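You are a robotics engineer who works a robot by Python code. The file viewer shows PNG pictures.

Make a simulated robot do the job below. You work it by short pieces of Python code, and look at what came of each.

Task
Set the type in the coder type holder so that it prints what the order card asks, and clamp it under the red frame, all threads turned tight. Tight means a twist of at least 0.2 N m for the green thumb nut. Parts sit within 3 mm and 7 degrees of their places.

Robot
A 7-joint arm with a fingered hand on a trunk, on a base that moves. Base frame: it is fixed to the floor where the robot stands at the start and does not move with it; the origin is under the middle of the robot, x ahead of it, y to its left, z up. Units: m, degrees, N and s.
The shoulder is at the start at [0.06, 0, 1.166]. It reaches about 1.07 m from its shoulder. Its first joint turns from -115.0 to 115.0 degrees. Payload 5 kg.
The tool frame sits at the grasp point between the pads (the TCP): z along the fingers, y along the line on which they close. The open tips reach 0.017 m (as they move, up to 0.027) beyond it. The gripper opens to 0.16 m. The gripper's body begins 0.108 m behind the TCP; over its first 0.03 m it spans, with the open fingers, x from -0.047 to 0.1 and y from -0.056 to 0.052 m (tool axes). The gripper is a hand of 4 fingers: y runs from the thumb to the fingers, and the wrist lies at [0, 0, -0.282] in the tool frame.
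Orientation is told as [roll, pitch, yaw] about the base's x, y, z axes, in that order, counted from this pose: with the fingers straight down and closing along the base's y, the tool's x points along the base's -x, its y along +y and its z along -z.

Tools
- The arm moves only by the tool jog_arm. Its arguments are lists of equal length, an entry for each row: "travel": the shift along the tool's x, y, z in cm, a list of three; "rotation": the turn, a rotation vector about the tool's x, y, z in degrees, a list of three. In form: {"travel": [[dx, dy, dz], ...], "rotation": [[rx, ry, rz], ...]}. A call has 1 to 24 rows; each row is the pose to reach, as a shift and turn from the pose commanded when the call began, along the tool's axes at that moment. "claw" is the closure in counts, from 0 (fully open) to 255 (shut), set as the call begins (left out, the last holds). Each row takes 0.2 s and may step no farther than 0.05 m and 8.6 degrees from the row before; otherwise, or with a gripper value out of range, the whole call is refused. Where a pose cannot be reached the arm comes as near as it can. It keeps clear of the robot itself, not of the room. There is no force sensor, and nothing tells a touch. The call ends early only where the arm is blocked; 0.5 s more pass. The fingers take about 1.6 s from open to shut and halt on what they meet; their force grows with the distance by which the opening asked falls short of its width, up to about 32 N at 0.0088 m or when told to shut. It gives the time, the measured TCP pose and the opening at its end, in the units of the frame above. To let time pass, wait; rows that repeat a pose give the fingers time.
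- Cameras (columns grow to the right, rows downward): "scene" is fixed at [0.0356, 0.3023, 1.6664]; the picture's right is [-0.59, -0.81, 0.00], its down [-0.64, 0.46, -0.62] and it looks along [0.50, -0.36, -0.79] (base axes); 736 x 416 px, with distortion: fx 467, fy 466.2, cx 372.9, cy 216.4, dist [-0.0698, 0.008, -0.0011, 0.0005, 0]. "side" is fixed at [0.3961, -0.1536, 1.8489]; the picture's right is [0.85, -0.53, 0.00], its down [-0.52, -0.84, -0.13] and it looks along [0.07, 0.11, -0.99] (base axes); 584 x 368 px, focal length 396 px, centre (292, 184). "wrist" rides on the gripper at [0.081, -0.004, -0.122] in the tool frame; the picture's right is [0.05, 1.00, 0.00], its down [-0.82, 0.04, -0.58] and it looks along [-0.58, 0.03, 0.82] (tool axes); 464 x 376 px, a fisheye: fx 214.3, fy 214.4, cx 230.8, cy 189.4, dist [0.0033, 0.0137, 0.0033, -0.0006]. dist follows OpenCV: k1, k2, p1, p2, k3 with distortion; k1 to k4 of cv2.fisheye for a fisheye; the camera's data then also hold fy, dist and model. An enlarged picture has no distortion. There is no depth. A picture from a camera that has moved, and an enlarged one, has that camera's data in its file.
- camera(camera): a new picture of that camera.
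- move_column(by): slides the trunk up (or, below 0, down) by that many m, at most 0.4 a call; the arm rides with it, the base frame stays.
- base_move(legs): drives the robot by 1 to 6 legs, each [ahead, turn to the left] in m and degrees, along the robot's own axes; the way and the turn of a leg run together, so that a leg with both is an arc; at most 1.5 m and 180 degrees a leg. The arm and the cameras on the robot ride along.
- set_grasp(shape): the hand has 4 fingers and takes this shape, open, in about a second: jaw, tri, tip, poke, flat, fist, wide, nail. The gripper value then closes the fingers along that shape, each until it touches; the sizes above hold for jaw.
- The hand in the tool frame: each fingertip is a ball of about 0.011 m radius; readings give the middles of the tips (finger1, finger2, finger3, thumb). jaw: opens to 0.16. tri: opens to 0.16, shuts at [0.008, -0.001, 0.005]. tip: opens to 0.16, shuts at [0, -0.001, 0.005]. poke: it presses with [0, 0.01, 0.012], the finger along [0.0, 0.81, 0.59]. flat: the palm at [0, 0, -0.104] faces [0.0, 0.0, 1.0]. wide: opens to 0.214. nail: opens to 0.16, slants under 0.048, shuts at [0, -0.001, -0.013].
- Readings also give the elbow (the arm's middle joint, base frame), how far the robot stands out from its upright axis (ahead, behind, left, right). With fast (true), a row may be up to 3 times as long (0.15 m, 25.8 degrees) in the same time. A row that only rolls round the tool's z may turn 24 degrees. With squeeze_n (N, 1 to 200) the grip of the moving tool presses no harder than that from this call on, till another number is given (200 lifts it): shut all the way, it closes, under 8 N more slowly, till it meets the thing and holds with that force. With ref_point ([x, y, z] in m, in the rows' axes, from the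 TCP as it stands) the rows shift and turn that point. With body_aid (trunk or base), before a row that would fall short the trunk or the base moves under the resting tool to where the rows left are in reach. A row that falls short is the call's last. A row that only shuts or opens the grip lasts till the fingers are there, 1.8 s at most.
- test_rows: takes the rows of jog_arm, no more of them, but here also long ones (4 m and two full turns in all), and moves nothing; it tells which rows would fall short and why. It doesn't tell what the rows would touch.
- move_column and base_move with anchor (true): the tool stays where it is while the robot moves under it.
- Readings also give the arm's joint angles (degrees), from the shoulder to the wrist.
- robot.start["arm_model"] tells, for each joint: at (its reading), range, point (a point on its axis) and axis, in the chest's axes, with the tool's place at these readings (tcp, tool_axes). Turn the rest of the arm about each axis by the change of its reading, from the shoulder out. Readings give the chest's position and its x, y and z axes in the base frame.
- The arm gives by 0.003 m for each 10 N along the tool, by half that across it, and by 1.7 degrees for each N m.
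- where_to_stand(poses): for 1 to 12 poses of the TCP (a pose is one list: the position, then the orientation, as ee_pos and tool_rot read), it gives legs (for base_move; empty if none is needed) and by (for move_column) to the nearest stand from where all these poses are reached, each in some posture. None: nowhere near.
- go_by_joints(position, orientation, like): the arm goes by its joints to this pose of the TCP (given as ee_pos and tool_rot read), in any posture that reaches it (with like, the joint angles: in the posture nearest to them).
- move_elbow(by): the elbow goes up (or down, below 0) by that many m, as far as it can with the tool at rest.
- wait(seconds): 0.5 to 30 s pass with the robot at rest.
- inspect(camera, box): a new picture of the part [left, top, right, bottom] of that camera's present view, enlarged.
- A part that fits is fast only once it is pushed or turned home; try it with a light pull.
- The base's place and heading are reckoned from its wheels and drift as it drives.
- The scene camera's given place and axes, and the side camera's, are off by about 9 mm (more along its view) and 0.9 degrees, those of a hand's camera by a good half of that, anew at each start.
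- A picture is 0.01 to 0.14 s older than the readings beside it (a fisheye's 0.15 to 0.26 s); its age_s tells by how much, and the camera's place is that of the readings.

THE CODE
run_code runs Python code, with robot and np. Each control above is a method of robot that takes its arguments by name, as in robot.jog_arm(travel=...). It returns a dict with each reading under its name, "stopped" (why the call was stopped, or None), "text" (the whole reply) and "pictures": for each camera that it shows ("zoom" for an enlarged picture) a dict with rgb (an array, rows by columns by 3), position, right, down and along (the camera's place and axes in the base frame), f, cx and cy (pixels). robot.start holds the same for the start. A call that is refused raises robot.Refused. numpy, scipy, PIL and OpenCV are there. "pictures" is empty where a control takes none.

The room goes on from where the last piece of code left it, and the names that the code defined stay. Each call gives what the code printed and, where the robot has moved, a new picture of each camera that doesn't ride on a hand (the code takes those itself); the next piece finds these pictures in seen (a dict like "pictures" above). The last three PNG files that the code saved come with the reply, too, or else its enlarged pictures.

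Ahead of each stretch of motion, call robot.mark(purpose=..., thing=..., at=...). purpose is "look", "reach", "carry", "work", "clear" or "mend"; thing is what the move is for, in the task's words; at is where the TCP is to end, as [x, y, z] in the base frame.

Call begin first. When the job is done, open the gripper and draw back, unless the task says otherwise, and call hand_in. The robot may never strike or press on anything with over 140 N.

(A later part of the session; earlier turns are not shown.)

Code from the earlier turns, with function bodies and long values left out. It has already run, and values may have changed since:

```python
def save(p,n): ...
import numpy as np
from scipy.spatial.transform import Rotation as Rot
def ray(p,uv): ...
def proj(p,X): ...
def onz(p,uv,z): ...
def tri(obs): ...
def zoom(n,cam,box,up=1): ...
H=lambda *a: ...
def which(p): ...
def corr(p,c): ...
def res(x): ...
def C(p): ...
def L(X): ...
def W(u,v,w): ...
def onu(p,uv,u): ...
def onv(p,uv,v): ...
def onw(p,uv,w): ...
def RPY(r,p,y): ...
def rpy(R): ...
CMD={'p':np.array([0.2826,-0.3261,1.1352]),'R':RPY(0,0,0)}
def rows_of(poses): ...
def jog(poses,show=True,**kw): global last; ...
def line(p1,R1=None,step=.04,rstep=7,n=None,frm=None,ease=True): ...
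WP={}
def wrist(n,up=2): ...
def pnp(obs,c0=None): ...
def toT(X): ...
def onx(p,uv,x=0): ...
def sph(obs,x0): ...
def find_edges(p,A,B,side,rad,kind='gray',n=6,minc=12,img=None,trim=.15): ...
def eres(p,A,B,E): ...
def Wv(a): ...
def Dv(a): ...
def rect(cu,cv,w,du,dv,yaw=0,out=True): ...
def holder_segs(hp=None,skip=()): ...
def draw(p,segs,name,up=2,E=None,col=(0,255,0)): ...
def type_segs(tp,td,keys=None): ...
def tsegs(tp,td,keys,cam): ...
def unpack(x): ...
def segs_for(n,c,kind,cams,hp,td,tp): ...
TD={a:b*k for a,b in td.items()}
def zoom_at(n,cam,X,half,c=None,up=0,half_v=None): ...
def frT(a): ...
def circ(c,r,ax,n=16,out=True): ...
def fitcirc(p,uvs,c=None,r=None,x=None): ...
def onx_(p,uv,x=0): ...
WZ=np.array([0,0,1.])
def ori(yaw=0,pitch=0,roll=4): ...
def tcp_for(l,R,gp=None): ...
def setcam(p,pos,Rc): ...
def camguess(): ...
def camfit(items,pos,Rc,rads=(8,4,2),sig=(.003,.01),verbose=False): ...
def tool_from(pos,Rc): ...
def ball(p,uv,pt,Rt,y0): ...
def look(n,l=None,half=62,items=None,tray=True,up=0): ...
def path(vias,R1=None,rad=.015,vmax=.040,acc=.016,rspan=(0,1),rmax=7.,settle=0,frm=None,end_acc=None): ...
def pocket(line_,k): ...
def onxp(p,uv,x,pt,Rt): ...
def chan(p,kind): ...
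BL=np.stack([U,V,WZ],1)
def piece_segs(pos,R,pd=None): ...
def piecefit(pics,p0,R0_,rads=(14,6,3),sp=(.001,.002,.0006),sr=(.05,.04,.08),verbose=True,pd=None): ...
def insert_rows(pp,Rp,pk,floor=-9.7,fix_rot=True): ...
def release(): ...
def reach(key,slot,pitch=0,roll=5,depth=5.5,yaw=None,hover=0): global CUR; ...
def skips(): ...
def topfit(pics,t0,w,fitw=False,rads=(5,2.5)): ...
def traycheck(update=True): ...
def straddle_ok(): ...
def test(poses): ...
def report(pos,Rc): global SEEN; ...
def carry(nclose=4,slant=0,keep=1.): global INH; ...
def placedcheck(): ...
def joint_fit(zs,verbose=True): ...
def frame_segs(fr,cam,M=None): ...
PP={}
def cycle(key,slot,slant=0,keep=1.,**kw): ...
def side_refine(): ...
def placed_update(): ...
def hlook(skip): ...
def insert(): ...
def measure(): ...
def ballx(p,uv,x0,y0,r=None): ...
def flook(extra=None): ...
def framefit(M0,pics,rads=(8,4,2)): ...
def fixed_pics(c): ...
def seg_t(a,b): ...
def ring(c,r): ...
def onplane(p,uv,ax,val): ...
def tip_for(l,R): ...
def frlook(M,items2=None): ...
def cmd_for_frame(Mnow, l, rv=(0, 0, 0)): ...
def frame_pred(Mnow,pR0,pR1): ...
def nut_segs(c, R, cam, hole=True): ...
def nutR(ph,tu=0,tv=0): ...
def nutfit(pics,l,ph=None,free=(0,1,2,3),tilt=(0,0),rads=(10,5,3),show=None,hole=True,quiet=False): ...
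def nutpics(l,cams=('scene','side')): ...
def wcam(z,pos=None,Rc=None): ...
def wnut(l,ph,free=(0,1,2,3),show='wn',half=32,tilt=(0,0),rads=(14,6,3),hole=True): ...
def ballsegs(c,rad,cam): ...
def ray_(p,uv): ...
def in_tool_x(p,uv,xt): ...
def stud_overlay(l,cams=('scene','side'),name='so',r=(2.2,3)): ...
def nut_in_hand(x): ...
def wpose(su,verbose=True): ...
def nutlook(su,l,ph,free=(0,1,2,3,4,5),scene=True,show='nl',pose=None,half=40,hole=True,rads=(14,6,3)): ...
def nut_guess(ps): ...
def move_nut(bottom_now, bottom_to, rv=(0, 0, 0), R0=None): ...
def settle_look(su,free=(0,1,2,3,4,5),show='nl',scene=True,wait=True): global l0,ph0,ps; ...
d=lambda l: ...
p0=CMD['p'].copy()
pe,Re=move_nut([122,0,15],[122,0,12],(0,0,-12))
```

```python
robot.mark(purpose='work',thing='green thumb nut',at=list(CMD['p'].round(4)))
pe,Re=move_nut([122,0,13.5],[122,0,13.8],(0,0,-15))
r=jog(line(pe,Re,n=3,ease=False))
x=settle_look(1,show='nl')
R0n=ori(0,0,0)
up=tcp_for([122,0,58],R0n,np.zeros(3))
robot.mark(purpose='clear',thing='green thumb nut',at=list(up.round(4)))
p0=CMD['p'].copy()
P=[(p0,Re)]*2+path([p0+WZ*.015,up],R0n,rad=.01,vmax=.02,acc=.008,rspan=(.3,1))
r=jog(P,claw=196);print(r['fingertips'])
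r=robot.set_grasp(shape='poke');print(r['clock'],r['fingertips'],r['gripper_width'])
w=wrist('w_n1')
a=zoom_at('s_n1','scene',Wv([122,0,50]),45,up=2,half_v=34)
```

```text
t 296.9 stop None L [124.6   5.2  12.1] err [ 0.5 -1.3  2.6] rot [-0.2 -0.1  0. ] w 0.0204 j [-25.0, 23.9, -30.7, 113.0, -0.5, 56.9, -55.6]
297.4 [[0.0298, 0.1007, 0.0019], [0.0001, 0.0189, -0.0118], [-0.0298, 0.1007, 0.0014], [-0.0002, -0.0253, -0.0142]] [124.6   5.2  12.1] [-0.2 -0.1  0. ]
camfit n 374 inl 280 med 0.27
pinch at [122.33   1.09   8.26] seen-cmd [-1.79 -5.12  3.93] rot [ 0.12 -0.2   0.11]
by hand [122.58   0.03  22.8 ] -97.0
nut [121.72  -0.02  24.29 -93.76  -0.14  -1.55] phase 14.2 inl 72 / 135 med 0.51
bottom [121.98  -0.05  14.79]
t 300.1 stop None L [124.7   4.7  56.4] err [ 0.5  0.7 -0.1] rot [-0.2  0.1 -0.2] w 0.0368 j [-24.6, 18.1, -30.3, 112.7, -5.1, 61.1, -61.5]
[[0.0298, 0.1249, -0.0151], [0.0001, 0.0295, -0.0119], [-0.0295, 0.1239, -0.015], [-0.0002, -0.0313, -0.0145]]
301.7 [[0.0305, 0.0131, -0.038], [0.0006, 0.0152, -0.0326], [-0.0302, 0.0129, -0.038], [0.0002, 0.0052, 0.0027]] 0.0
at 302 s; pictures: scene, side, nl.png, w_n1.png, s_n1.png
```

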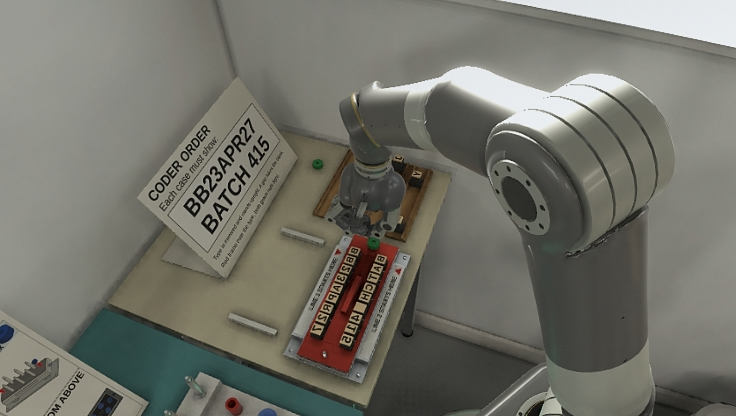

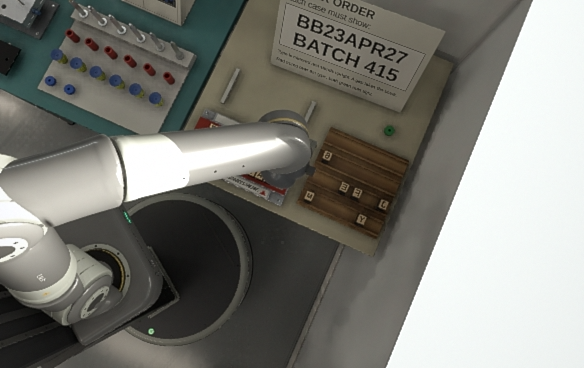

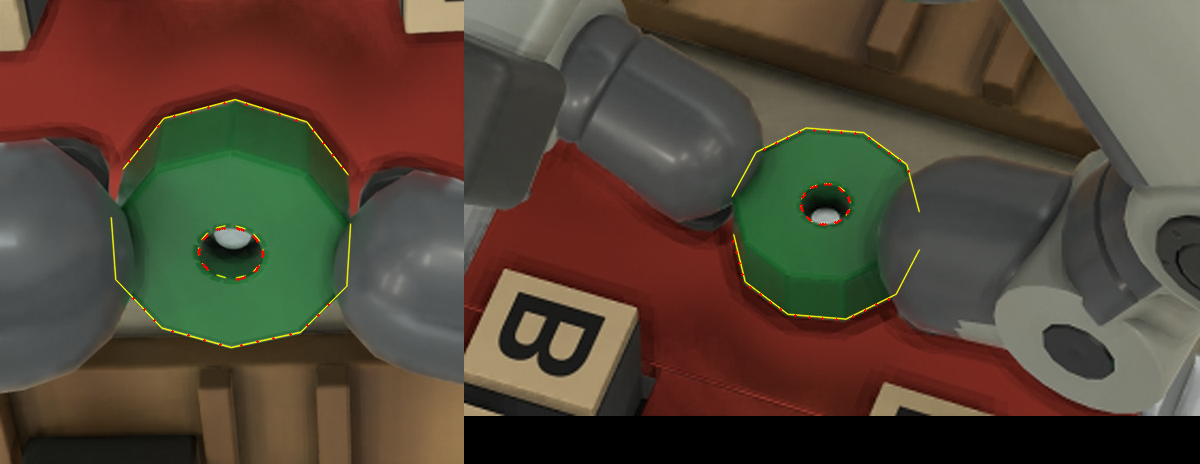

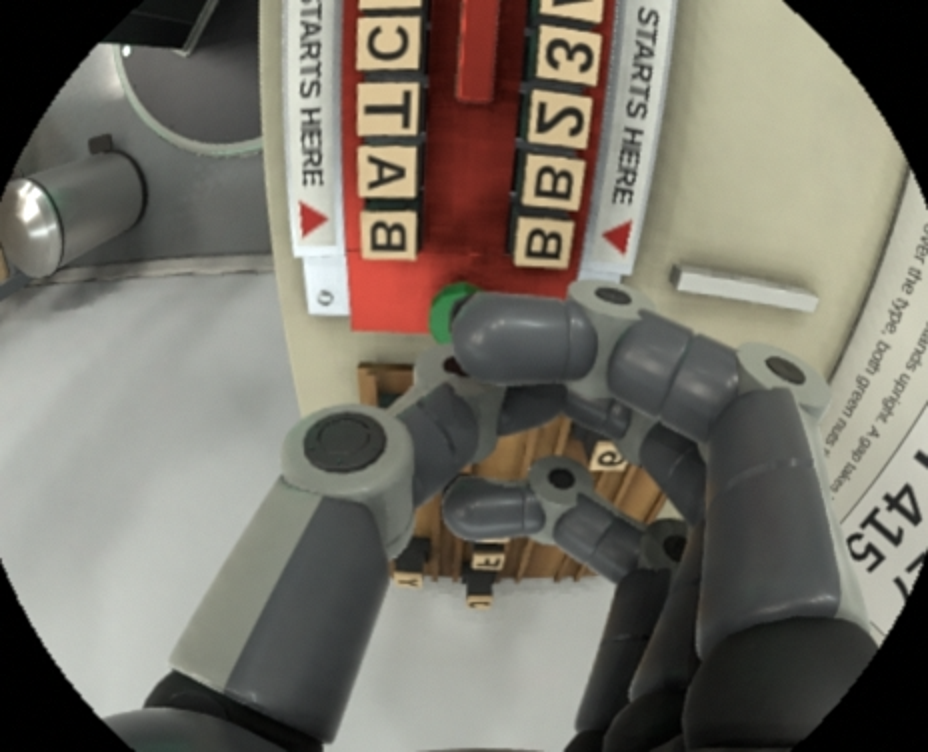

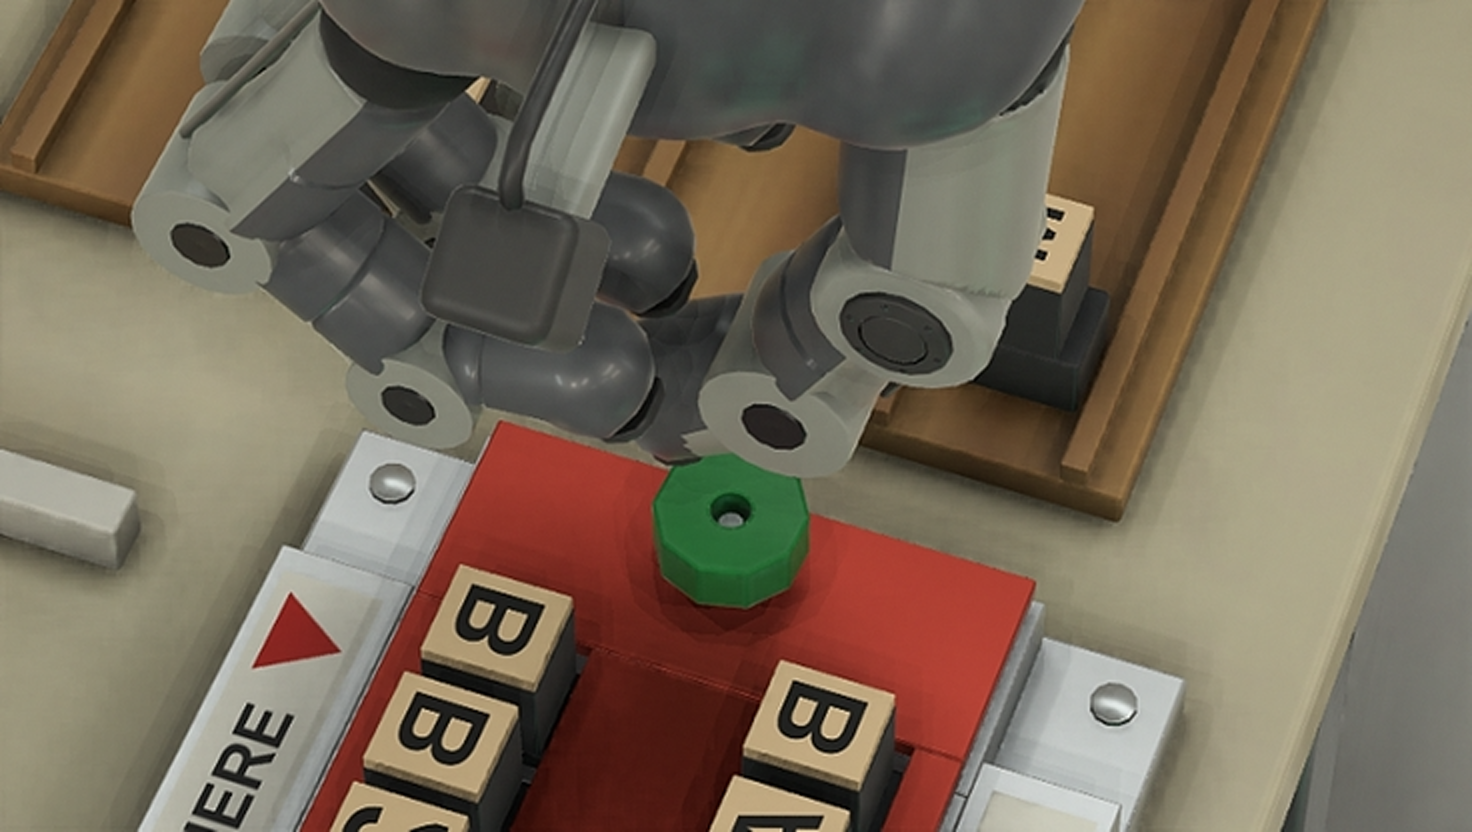

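```python
def scene_nut(su,wtop,ph,show='sn',free=(2,3)):
    l=[su*122,0,wtop];return nutfit(nutpics(l,('scene',)),l,ph,free=free,show=show,rads=(8,5,3))
x0=scene_nut(1,24.3,-93.8,show=None)
TH=np.array([0,.0062,.0157])
def crank_pose(su,az,wtop,rho=9.5,R=None):
    R=R0n if R is None else R
    return tcp_for([su*122+rho*np.cos(np.radians(az)),rho*np.sin(np.radians(az)),wtop],R,TH),R
pe,_=crank_pose(1,-90,24.6)
robot.mark(purpose='work',thing='green thumb nut',at=list(pe.round(4)))
r=jog(path([pe+WZ*.006,pe],R0n,rad=.004,vmax=.012,acc=.006,end_acc=.0015))
r=robot.wait(seconds=.5);print(r['fingertips'],L(r['ee_pos']).round(1),L(CMD['p']).round(1))
ps=wpose(1)
x=scene_nut(1,24.3,x0[3])
z=zoom('w_n2','wrist',[150,110,330,250],up=2)
```

```text
nut [122.     0.    23.79 -94.     0.     0.  ] phase 14.0 inl 46 / 65 med 0.4
t 303.5 stop None L [124.9 -12.2  40.8] err [ 0.7 -0.4  2. ] rot [-0.1  0.  -0.3] w 0.0 j [-23.7, 17.9, -30.2, 115.8, -3.7, 57.5, -61.8]
[[0.03, 0.014, -0.0405], [-0.0001, 0.0137, -0.0387], [-0.0294, 0.0141, -0.0398], [0.0, 0.0018, 0.0037]] [124.9 -12.3  40.8] [124.2 -11.7  38.8]
camfit n 446 inl 346 med 0.28
pinch at [122.33 -16.67  36.72] seen-cmd [-1.87 -4.82  3.12] rot [ 0.39 -0.36 -0.22]
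nut [122.     0.    23.77 -94.5    0.     0.  ] phase 13.5 inl 28 / 31 med 0.34
at 304 s; pictures: scene, side, sn.png, w_n2.png
```

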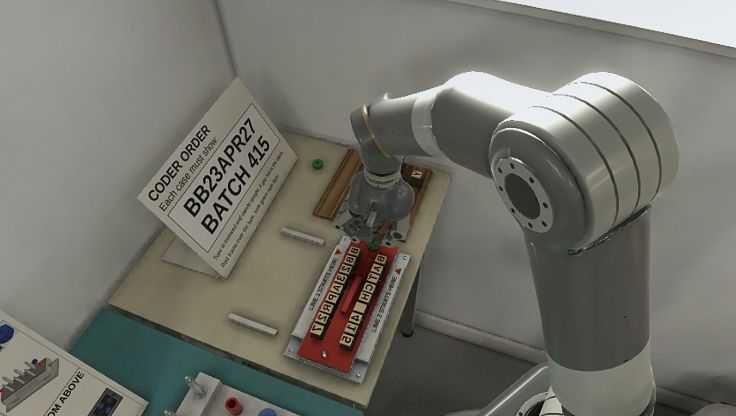

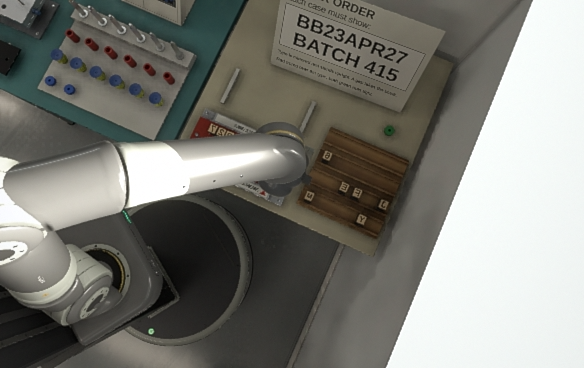

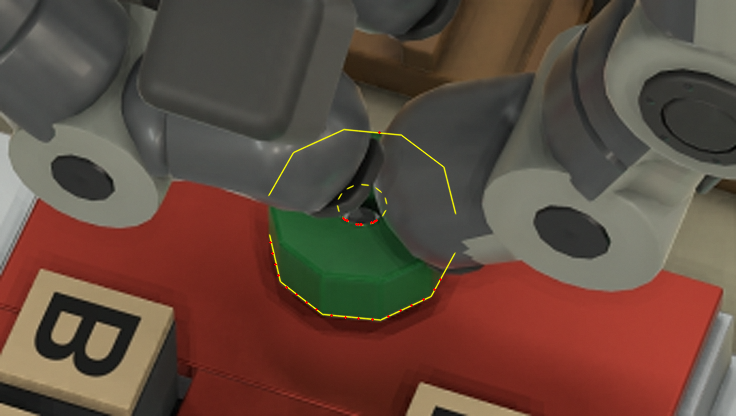

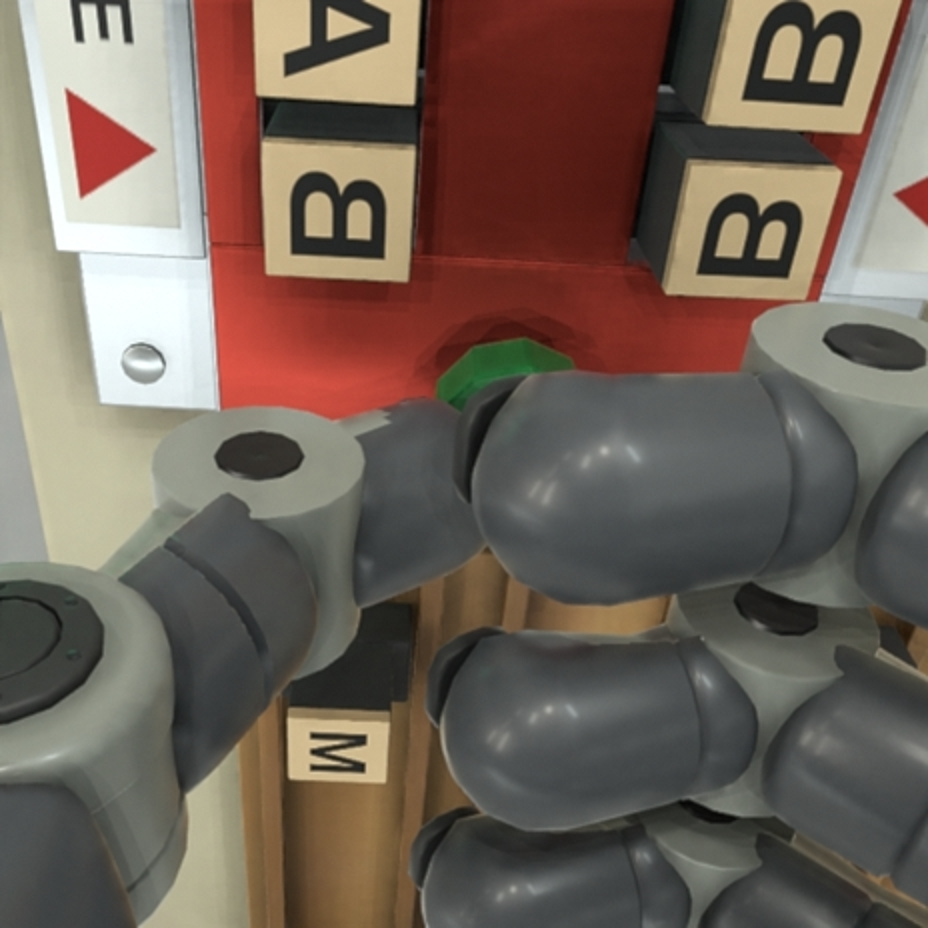

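```python
TH=np.array([0,.0036,.0157])
WT=24.0
r=jog([crank_pose(1,-90,WT),crank_pose(1,-105,WT),crank_pose(1,-120,WT)])
r=robot.wait(seconds=.5);print(r['fingertips'],L(r['ee_pos']).round(1),L(CMD['p']).round(1))
ps=wpose(1)
def scene_phase(su,wtop,show='sn'):
    l=[su*122,0,wtop];return nutfit(nutpics(l,('scene',)),l,None,free=(2,3),show=show,rads=(8,5,3),hole=False)
x=scene_phase(1,23.8)
z=zoom('w_n2','wrist',[150,110,330,250],up=2)
```

```text
t 305.1 stop None L [121.1  -7.9  40.7] err [ 1.6 -0.   2.5] rot [-0.1 -0.1 -0.3] w 0.0 j [-24.3, 17.9, -30.0, 115.8, -3.8, 57.5, -60.9]
[[0.03, 0.014, -0.0405], [-0.0001, 0.0137, -0.0387], [-0.0294, 0.0141, -0.0398], [-0.0002, -0.0002, 0.0037]] [121.   -7.9  40.7] [119.5  -7.9  38.2]
camfit n 431 inl 353 med 0.26
pinch at [117.98 -12.9   37.18] seen-cmd [-1.47 -4.92  4.18] rot [ 0.44 -0.46 -0.3 ]
nut [122.     0.    23.68  14.2    0.     0.  ] phase 14.2 inl 14 / 19 med 0.47
at 306 s; pictures: scene, side, sn.png, w_n2.png
```

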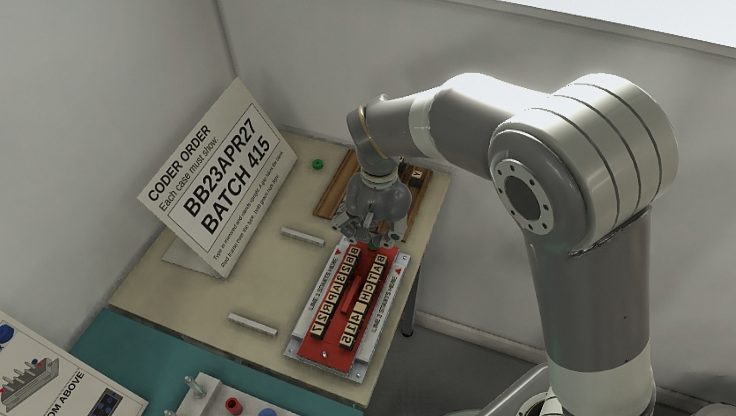

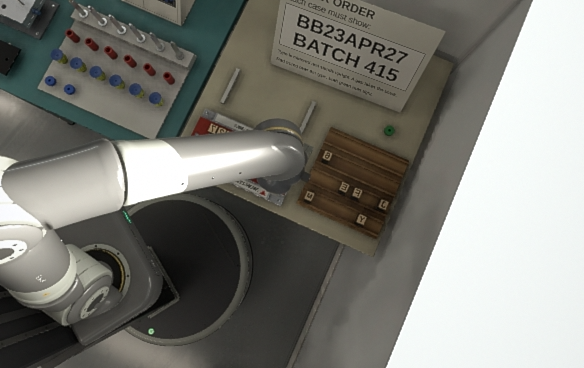

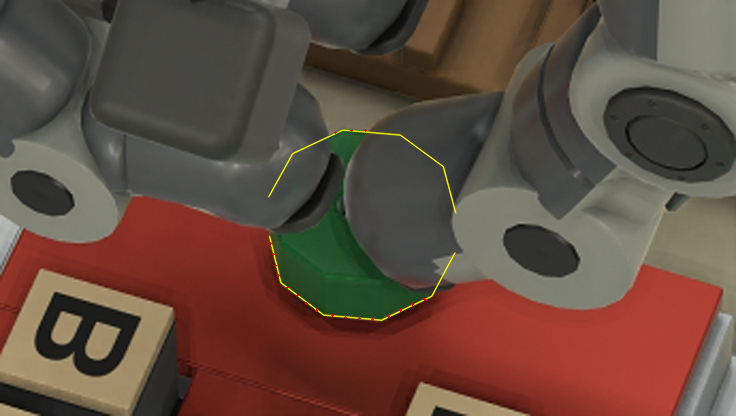

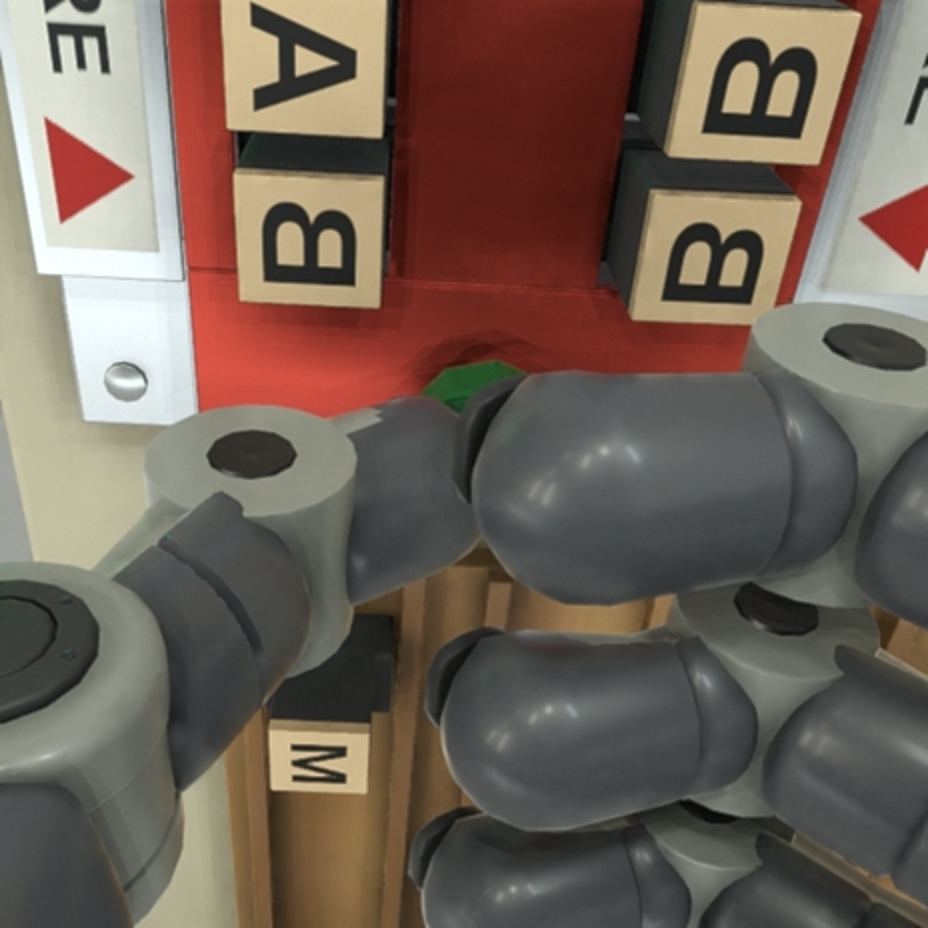

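```python
TH=np.array([0,.0028,.0157])
WT=21.3
r=jog([crank_pose(1,-120,WT),crank_pose(1,-135,WT),crank_pose(1,-150,WT)])
r=robot.wait(seconds=.5);print(r['fingertips'],L(r['ee_pos']).round(1),L(CMD['p']).round(1))
ps=wpose(1)
x=scene_phase(1,23.8)
z=zoom('w_n2','wrist',[150,110,330,250],up=2)
```

```text
t 306.6 stop None L [118.5  -5.7  41.4] err [ 2.6 -2.1  5.9] rot [-0.2 -0.1 -0.5] w 0.0 j [-24.6, 18.1, -29.8, 115.5, -3.9, 57.5, -60.3]
[[0.03, 0.014, -0.0405], [-0.0001, 0.0137, -0.0387], [-0.0294, 0.0141, -0.0398], [-0.0002, -0.0002, 0.0037]] [118.4  -5.4  41.4] [116.   -3.6  35.5]
camfit n 424 inl 350 med 0.24
pinch at [115.44  -9.6   36.97] seen-cmd [-0.53 -5.9   6.67] rot [ 0.38 -0.51 -0.34]
nut [122.     0.    23.63  -5.1    0.     0.  ] phase 30.9 inl 14 / 18 med 0.23
at 307 s; pictures: scene, side, sn.png, w_n2.png
```

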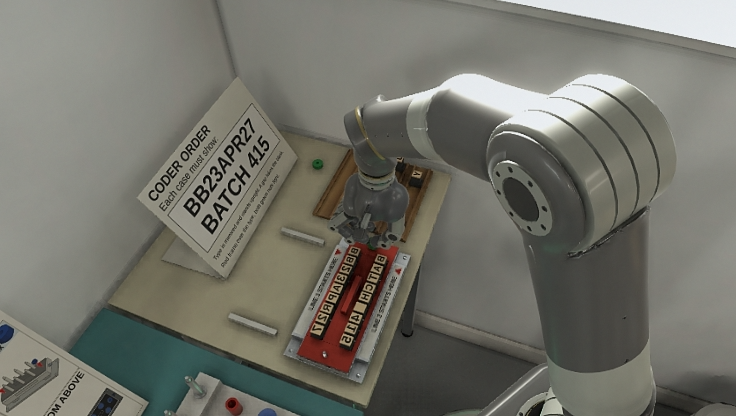

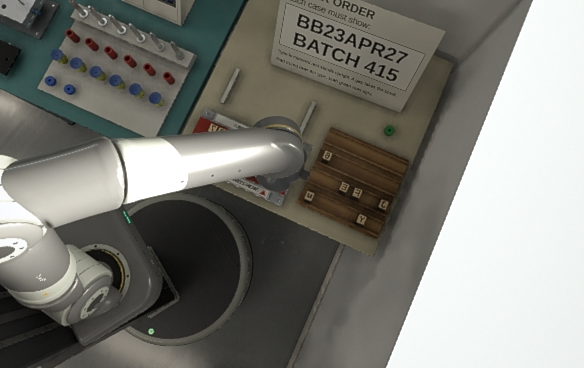

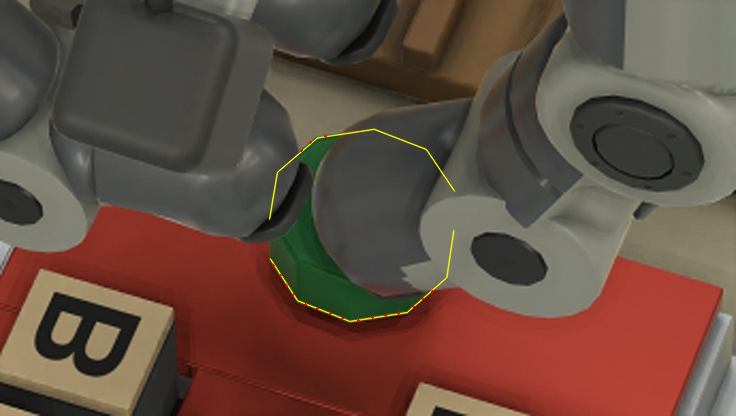

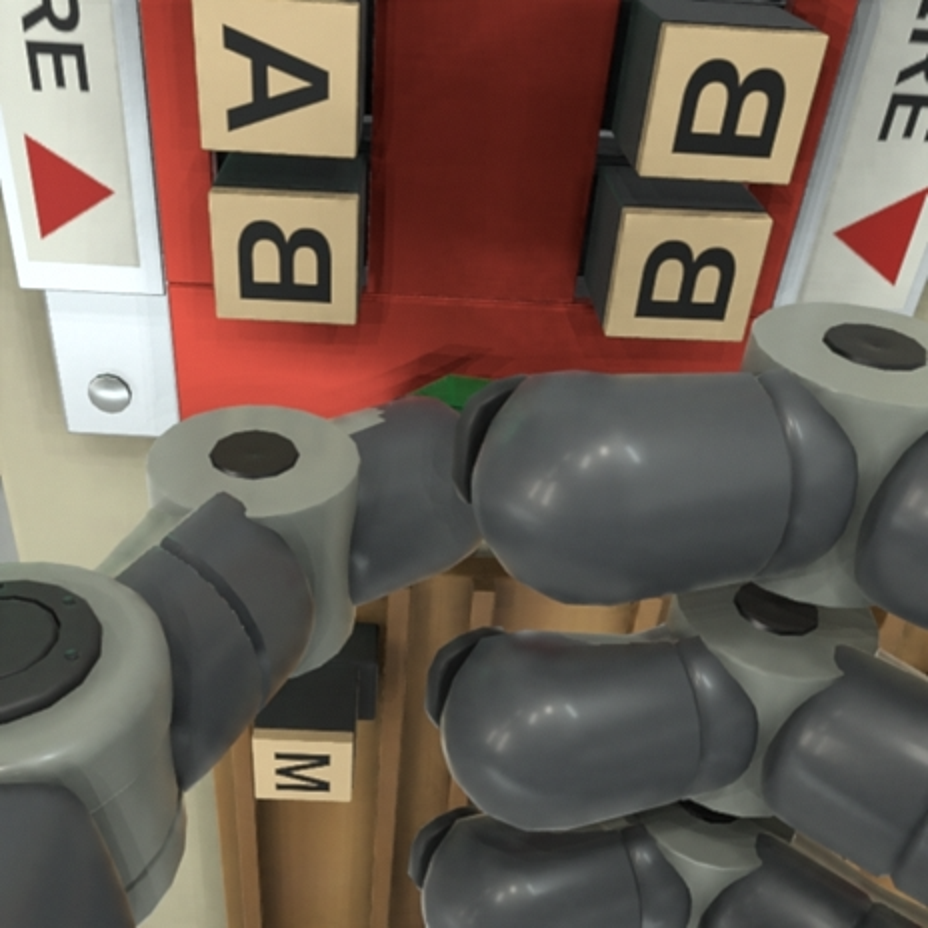

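```python
AZ=-150
def crank(su,az0,deg,wt0,wt1,step=24,rho=(10.5,10.),R=None):
    n=int(round(deg/step));P=[]
    for i in range(1,n+1):
        az=az0-deg*i/n;wt=wt0+(wt1-wt0)*i/n;a=np.radians(az);R_=R0n if R is None else R
        P.append((tcp_for([su*122+rho[0]*np.cos(a),rho[1]*np.sin(a)+.7,wt],R_,TH),R_))
    return P
r=jog(crank(1,-150,300,21.6,20.8,step=20));AZ=-450
r=robot.wait(seconds=.5);print(r['fingertips'],L(r['ee_pos']).round(1),L(CMD['p']).round(1))
ps=wpose(1)
x=scene_phase(1,23.)
z=zoom('w_n2','wrist',[150,110,330,250],up=2)
```

```text
t 310.6 stop None L [127.6  -7.7  40.6] err [3.4 0.5 5.6] rot [ 0.3 -0.3 -0.3] w 0.0 j [-23.0, 18.3, -29.4, 115.3, -3.5, 57.1, -61.6]
[[0.03, 0.014, -0.0405], [-0.0001, 0.0137, -0.0387], [-0.0294, 0.0141, -0.0398], [-0.0002, -0.0002, 0.0037]] [127.3  -7.9  40.6] [124.2  -8.1  35. ]
camfit n 430 inl 344 med 0.26
pinch at [124.85 -11.68  36.48] seen-cmd [ 0.65 -3.43  6.68] rot [ 0.74 -0.59 -0.24]
nut [122.     0.    23.44  -5.57   0.     0.  ] phase 30.4 inl 16 / 22 med 0.27
at 311 s; pictures: scene, side, sn.png, w_n2.png
```

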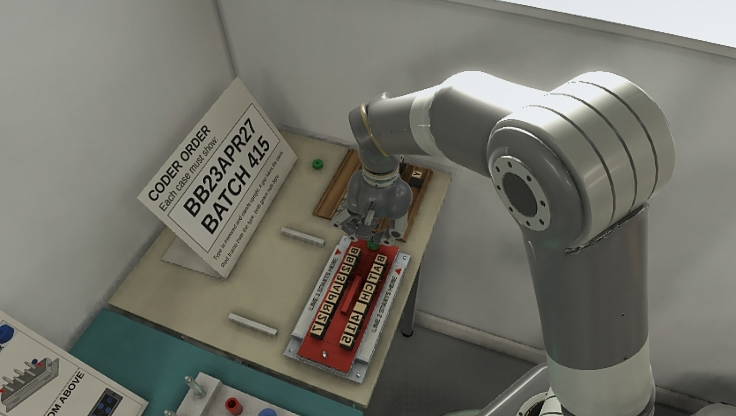

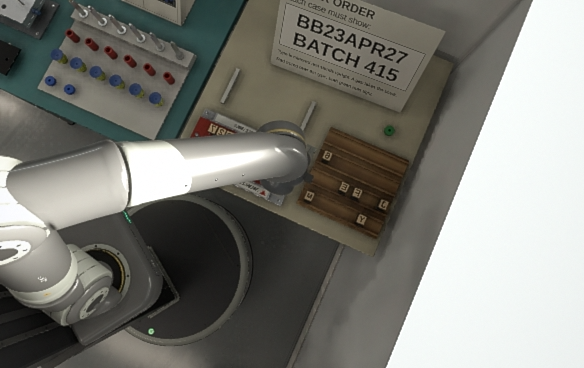

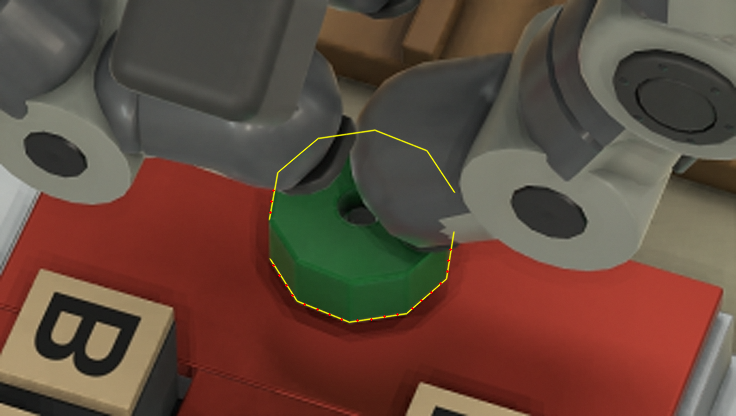

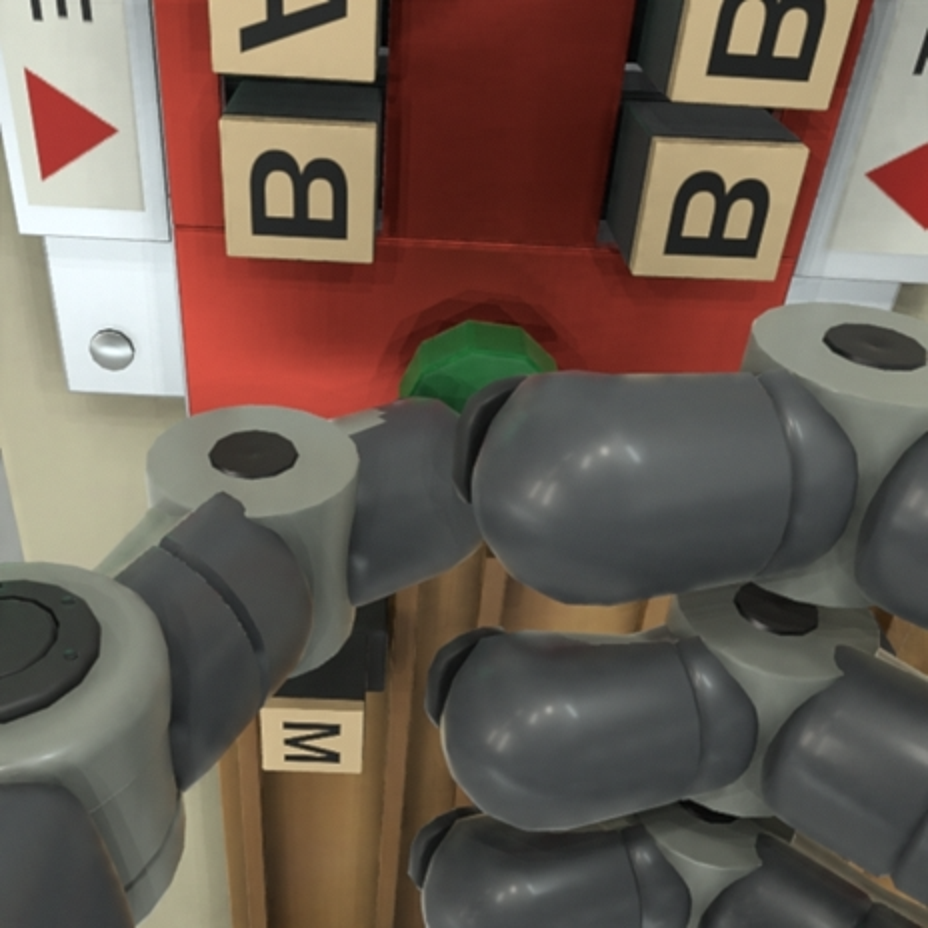

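```python
up=tcp_for([122,0,58],R0n,np.zeros(3))
robot.mark(purpose='mend',thing='green thumb nut',at=list(up.round(4)))
r=jog(path([CMD['p']+WZ*.012,up],R0n,rad=.008,vmax=.015,acc=.008));print(r['fingertips'])
x=scene_nut(1,23.6,-5.5,show='sn')
x=scene_nut(1,23.6,-5.5,show=None,free=(1,2,3,4,5))
z=zoom_at('hole','scene',Wv([122,0,22]),6,half_v=5,up=2)
print(x0)
```

```text
t 312.8 stop None L [123.8   4.5  57.6] err [-0.4  0.6  1.1] rot [-0.3  0.  -0.1] w 0.0 j [-23.7, 18.0, -29.2, 112.5, -5.6, 61.2, -60.9]
[[0.03, 0.014, -0.0405], [-0.0001, 0.0137, -0.0387], [-0.0294, 0.0141, -0.0398], [-0.0002, -0.0002, 0.0037]]
nut [122.     0.    23.51  -5.45   0.     0.  ] phase 30.5 inl 51 / 65 med 0.38
nut [122.     0.09  23.48  -5.01  -0.09   0.72] phase 31.0 inl 64 / 65 med 0.11
[122.       0.      23.7865 -94.0007   0.       0.    ]
at 313 s; pictures: scene, side, sn.png, hole.png
```

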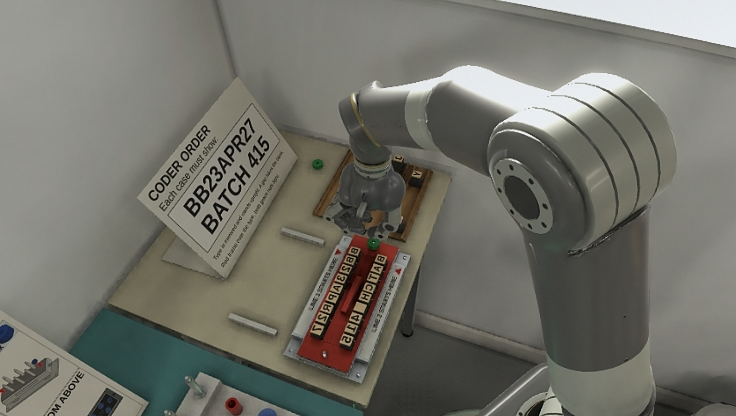

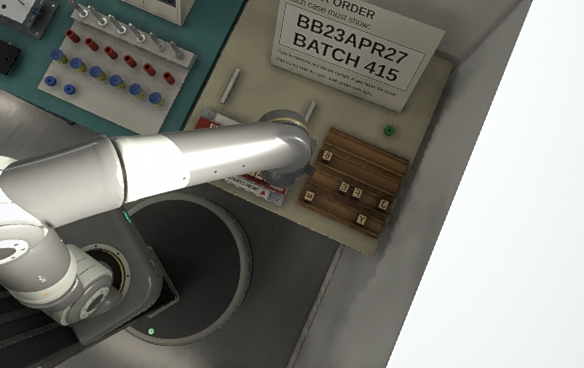

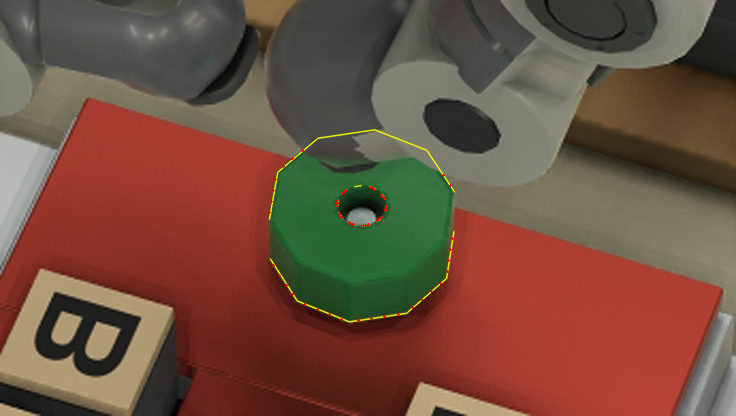

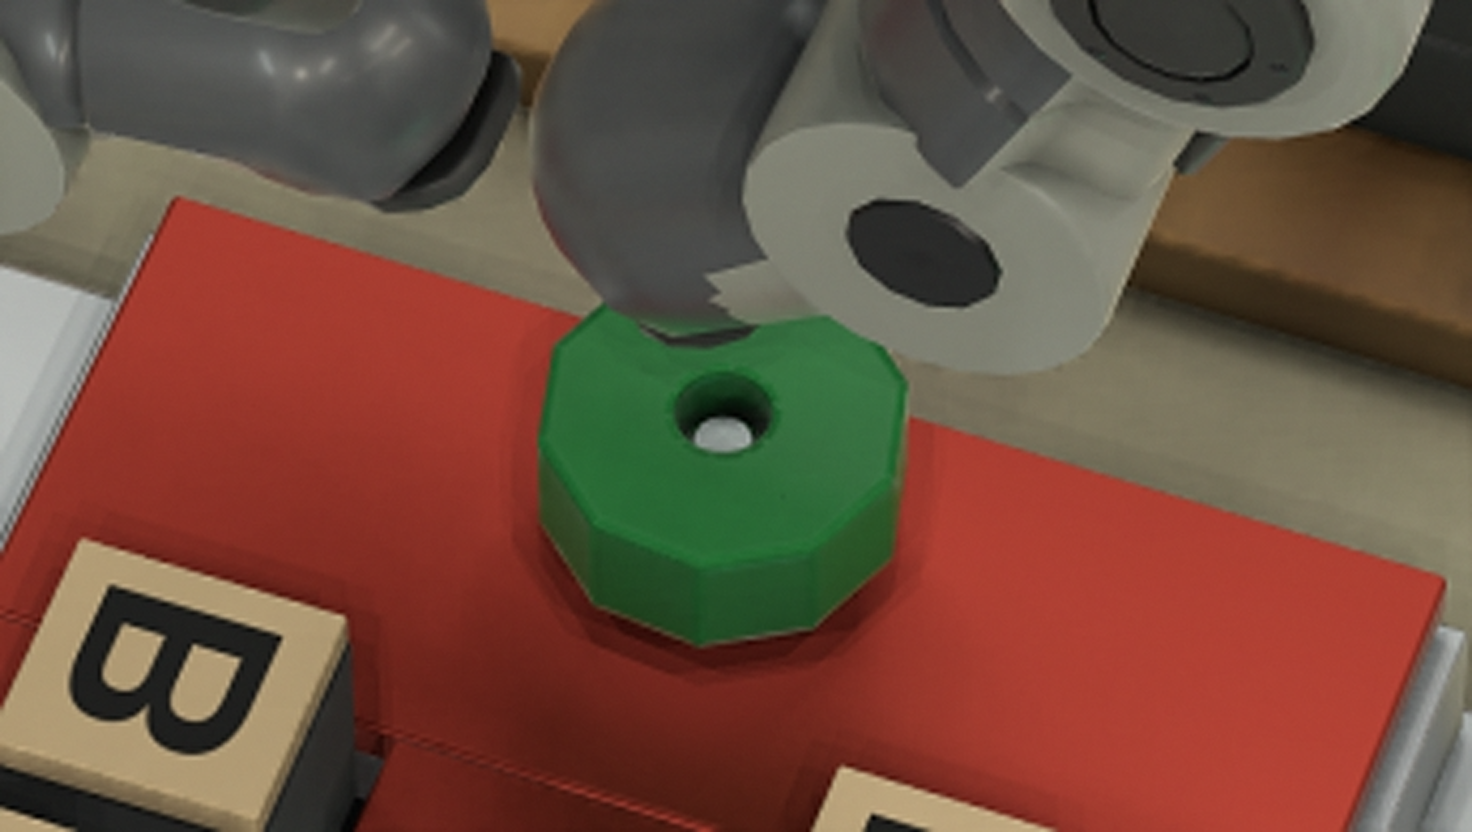

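```python
NUT=dict(su=1,w=23.5,ph=30.7,turned=0.)
def zroll(p,y0,y1,step=22,ease=True):
    n=max(1,int(np.ceil(abs(y1-y0)/step)));t=np.arange(1,n+1)/n
    return [(p,ori(y0+(y1-y0)*a,0,0)) for a in t]
def rows_of(poses):
    T=[(CMD['R'].T@(p-CMD['p'])*100).round(4).tolist() for p,R in poses]
    Q=[Rot.from_matrix(CMD['R'].T@R).as_rotvec(degrees=True).round(4).tolist() for p,R in poses]
    return T,Q
P=zroll(CMD['p'].copy(),0,-155,step=20)
pe=tcp_for([122,0,45],ori(-155,0,0),np.zeros(3))
P+=line(pe,P[-1][1],n=3,frm=P[-1])
print(test(P))
robot.mark(purpose='reach',thing='green thumb nut',at=list(tcp_for([122,0,26],R0n,np.zeros(3)).round(4)))
r=robot.set_grasp(shape='tip');print(r['clock'],r['fingertips'])
r=jog(P,claw=196,squeeze_n=12);print(r['fingertips'],r['elbow'])
r=robot.wait(seconds=.5);print(r['fingertips'],r['gripper_width'])
w=wrist('w_n1')
a=zoom_at('s_n1','scene',Wv([122,0,40]),45,up=2,half_v=34)
```

```text
every row is in reach
313.7 [[0.0303, 0.1193, -0.0096], [-0.0001, 0.089, 0.0072], [-0.0297, 0.1168, -0.0086], [0.0002, -0.087, 0.0071]]
t 316.4 stop None L [122.8   4.   45.3] err [-1.4  0.1  1.8] rot [0.  0.1 0.1] w 0.038 j [-51.2, 32.3, -65.8, 113.4, 16.8, 67.4, 71.2]
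[[0.0303, 0.1193, -0.0096], [0.0004, 0.025, 0.0052], [-0.0302, 0.1187, -0.0101], [0.0, -0.0334, 0.0039]] [0.1584, 0.151, 1.3931]
[[0.0293, 0.1165, -0.0071], [0.0003, 0.0281, 0.0068], [-0.0308, 0.1161, -0.0077], [-0.0003, -0.0308, 0.0041]] 0.0348
at 317 s; pictures: scene, side, w_n1.png, s_n1.png
```

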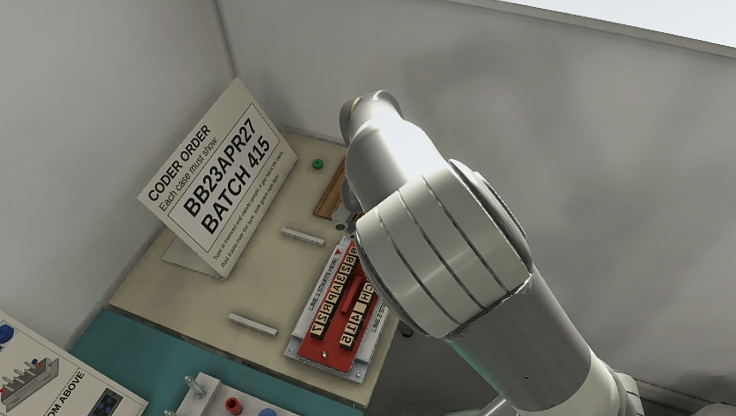

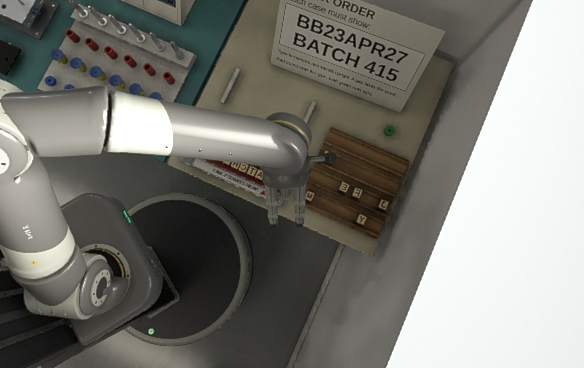

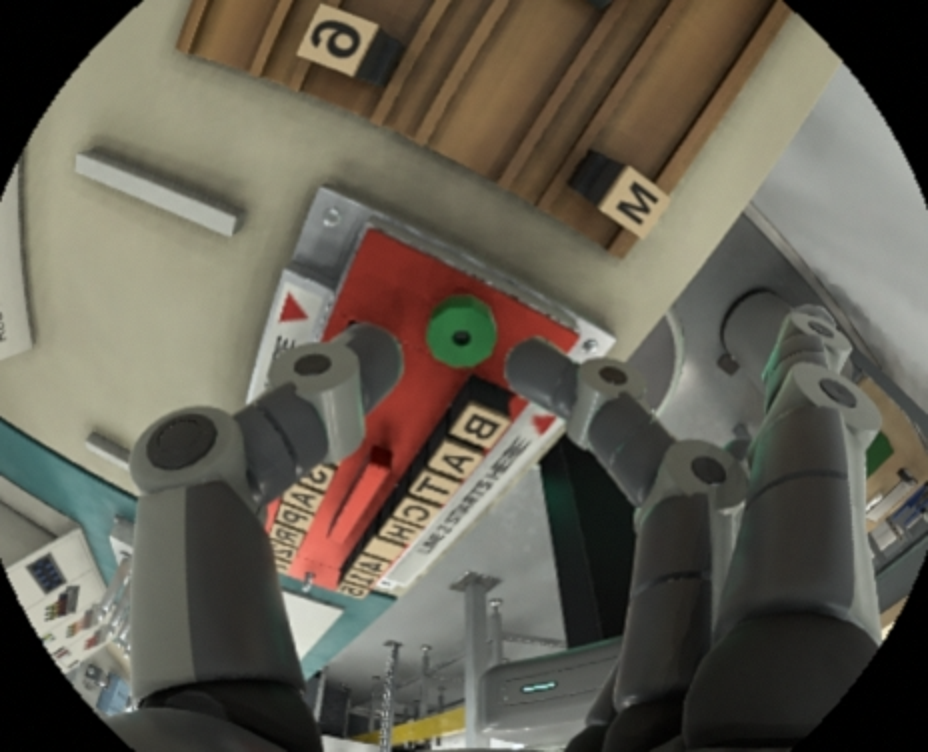

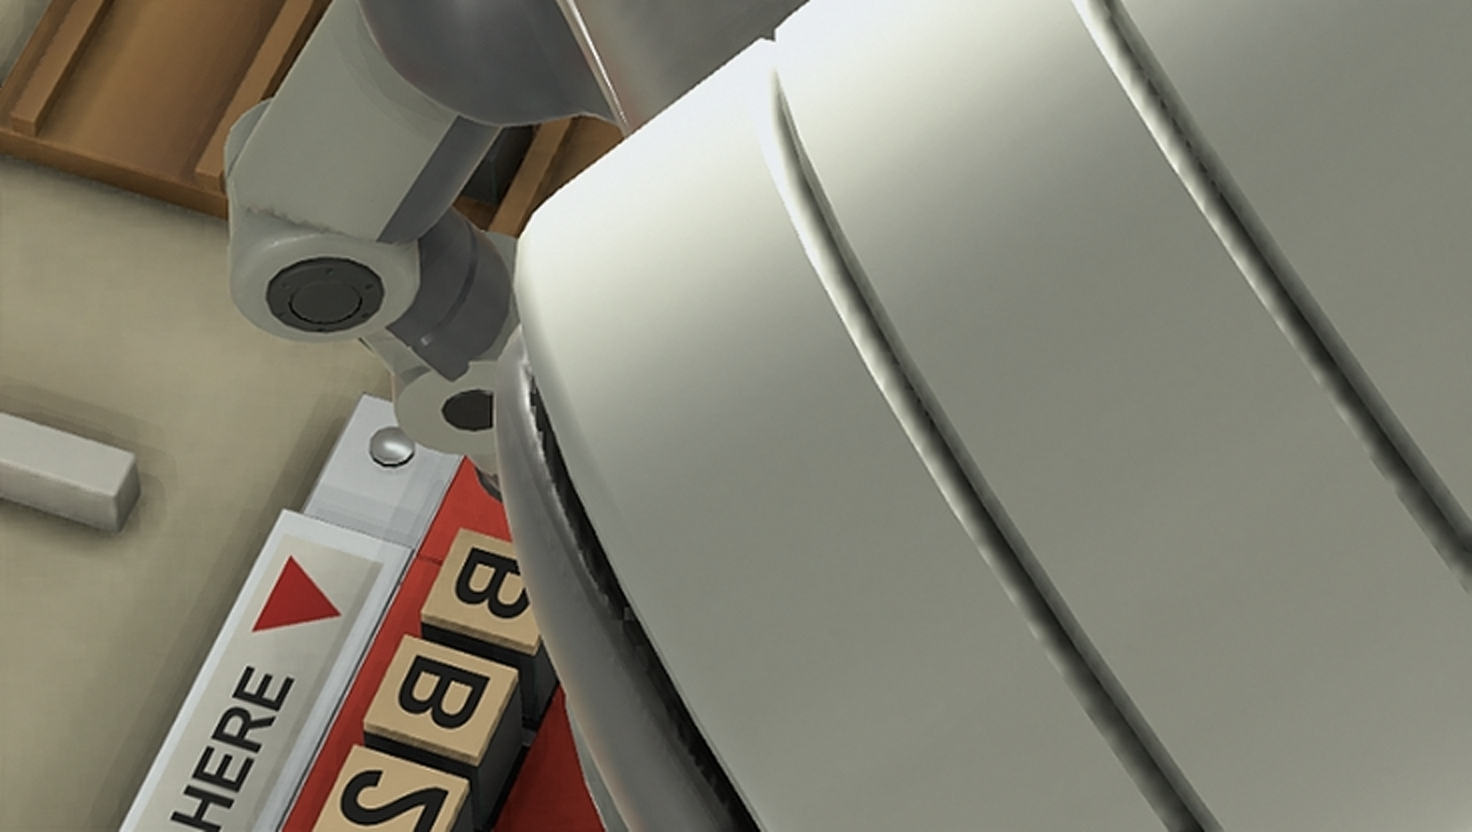

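```python
ps=wpose(1)
w=WP['w_n1'];pos,Rc=camguess();q=setcam(w,pos,Rc)
for xt in(11,12,13): print('finger DIP',in_tool_x(q,np.array([613,375])/2,xt),'PIP',in_tool_x(q,np.array([708,470])/2,xt+1),'thumb DIP',in_tool_x(q,np.array([313,363])/2,xt+2.5),'PIP',in_tool_x(q,np.array([183,440])/2,xt+5))
x=nutlook(1,[122,0,23.6],30.7,pose=ps,scene=False,free=(2,3),show='nl',half=30)
x=nutlook(1,[122,0,23.6],30.7,pose=ps,scene=False,free=(0,1,2,3),show=None,half=30)
z=zoom('w_n2','wrist',[130,130,330,240],up=2)
print(PP[(1,0)],PP[(2,0)],PP[(1,8)],PP[(2,8)],TD)
```

```text
camfit n 463 inl 376 med 0.26
pinch at [121.25   0.08  41.22] seen-cmd [-2.91 -3.96  2.92] rot [ 0.04 -0.42  0.01]
finger DIP [ 11.   44.9 -11.7] PIP [ 12.   59.  -51.2] thumb DIP [ 13.5 -40.6 -18. ] PIP [ 16.  -61.2 -54.6]
finger DIP [ 12.   44.2 -13.2] PIP [ 13.   58.  -52.1] thumb DIP [ 14.5 -40.  -19.5] PIP [ 17.  -60.3 -55.5]
finger DIP [ 13.   43.5 -14.7] PIP [ 14.   57.1 -53. ] thumb DIP [ 15.5 -39.4 -21. ] PIP [ 18.  -59.3 -56.4]
nut [122.     0.    24.17  31.65   0.     0.  ] phase 31.6 inl 18 / 80 med 1.44
bottom [122.    -0.    14.67]
nut [122.42  -0.01  24.86  30.75   0.     0.  ] phase 30.7 inl 64 / 79 med 0.27
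bottom [122.42  -0.01  15.36]
[88.1058 27.5427  0.8104] [ 88.6046 -27.4703   0.3334] [-88.2696  28.0658   0.2244] [-88.5833 -28.2444  -0.0609] {'du': np.float64(17.64547198221615), 'dv': np.float64(19.477867855625874), 'w': np.float64(21.704924423510054), 'cap': np.float64(2.6706915065319605)}
at 317 s; pictures: nl.png, w_n2.png
```

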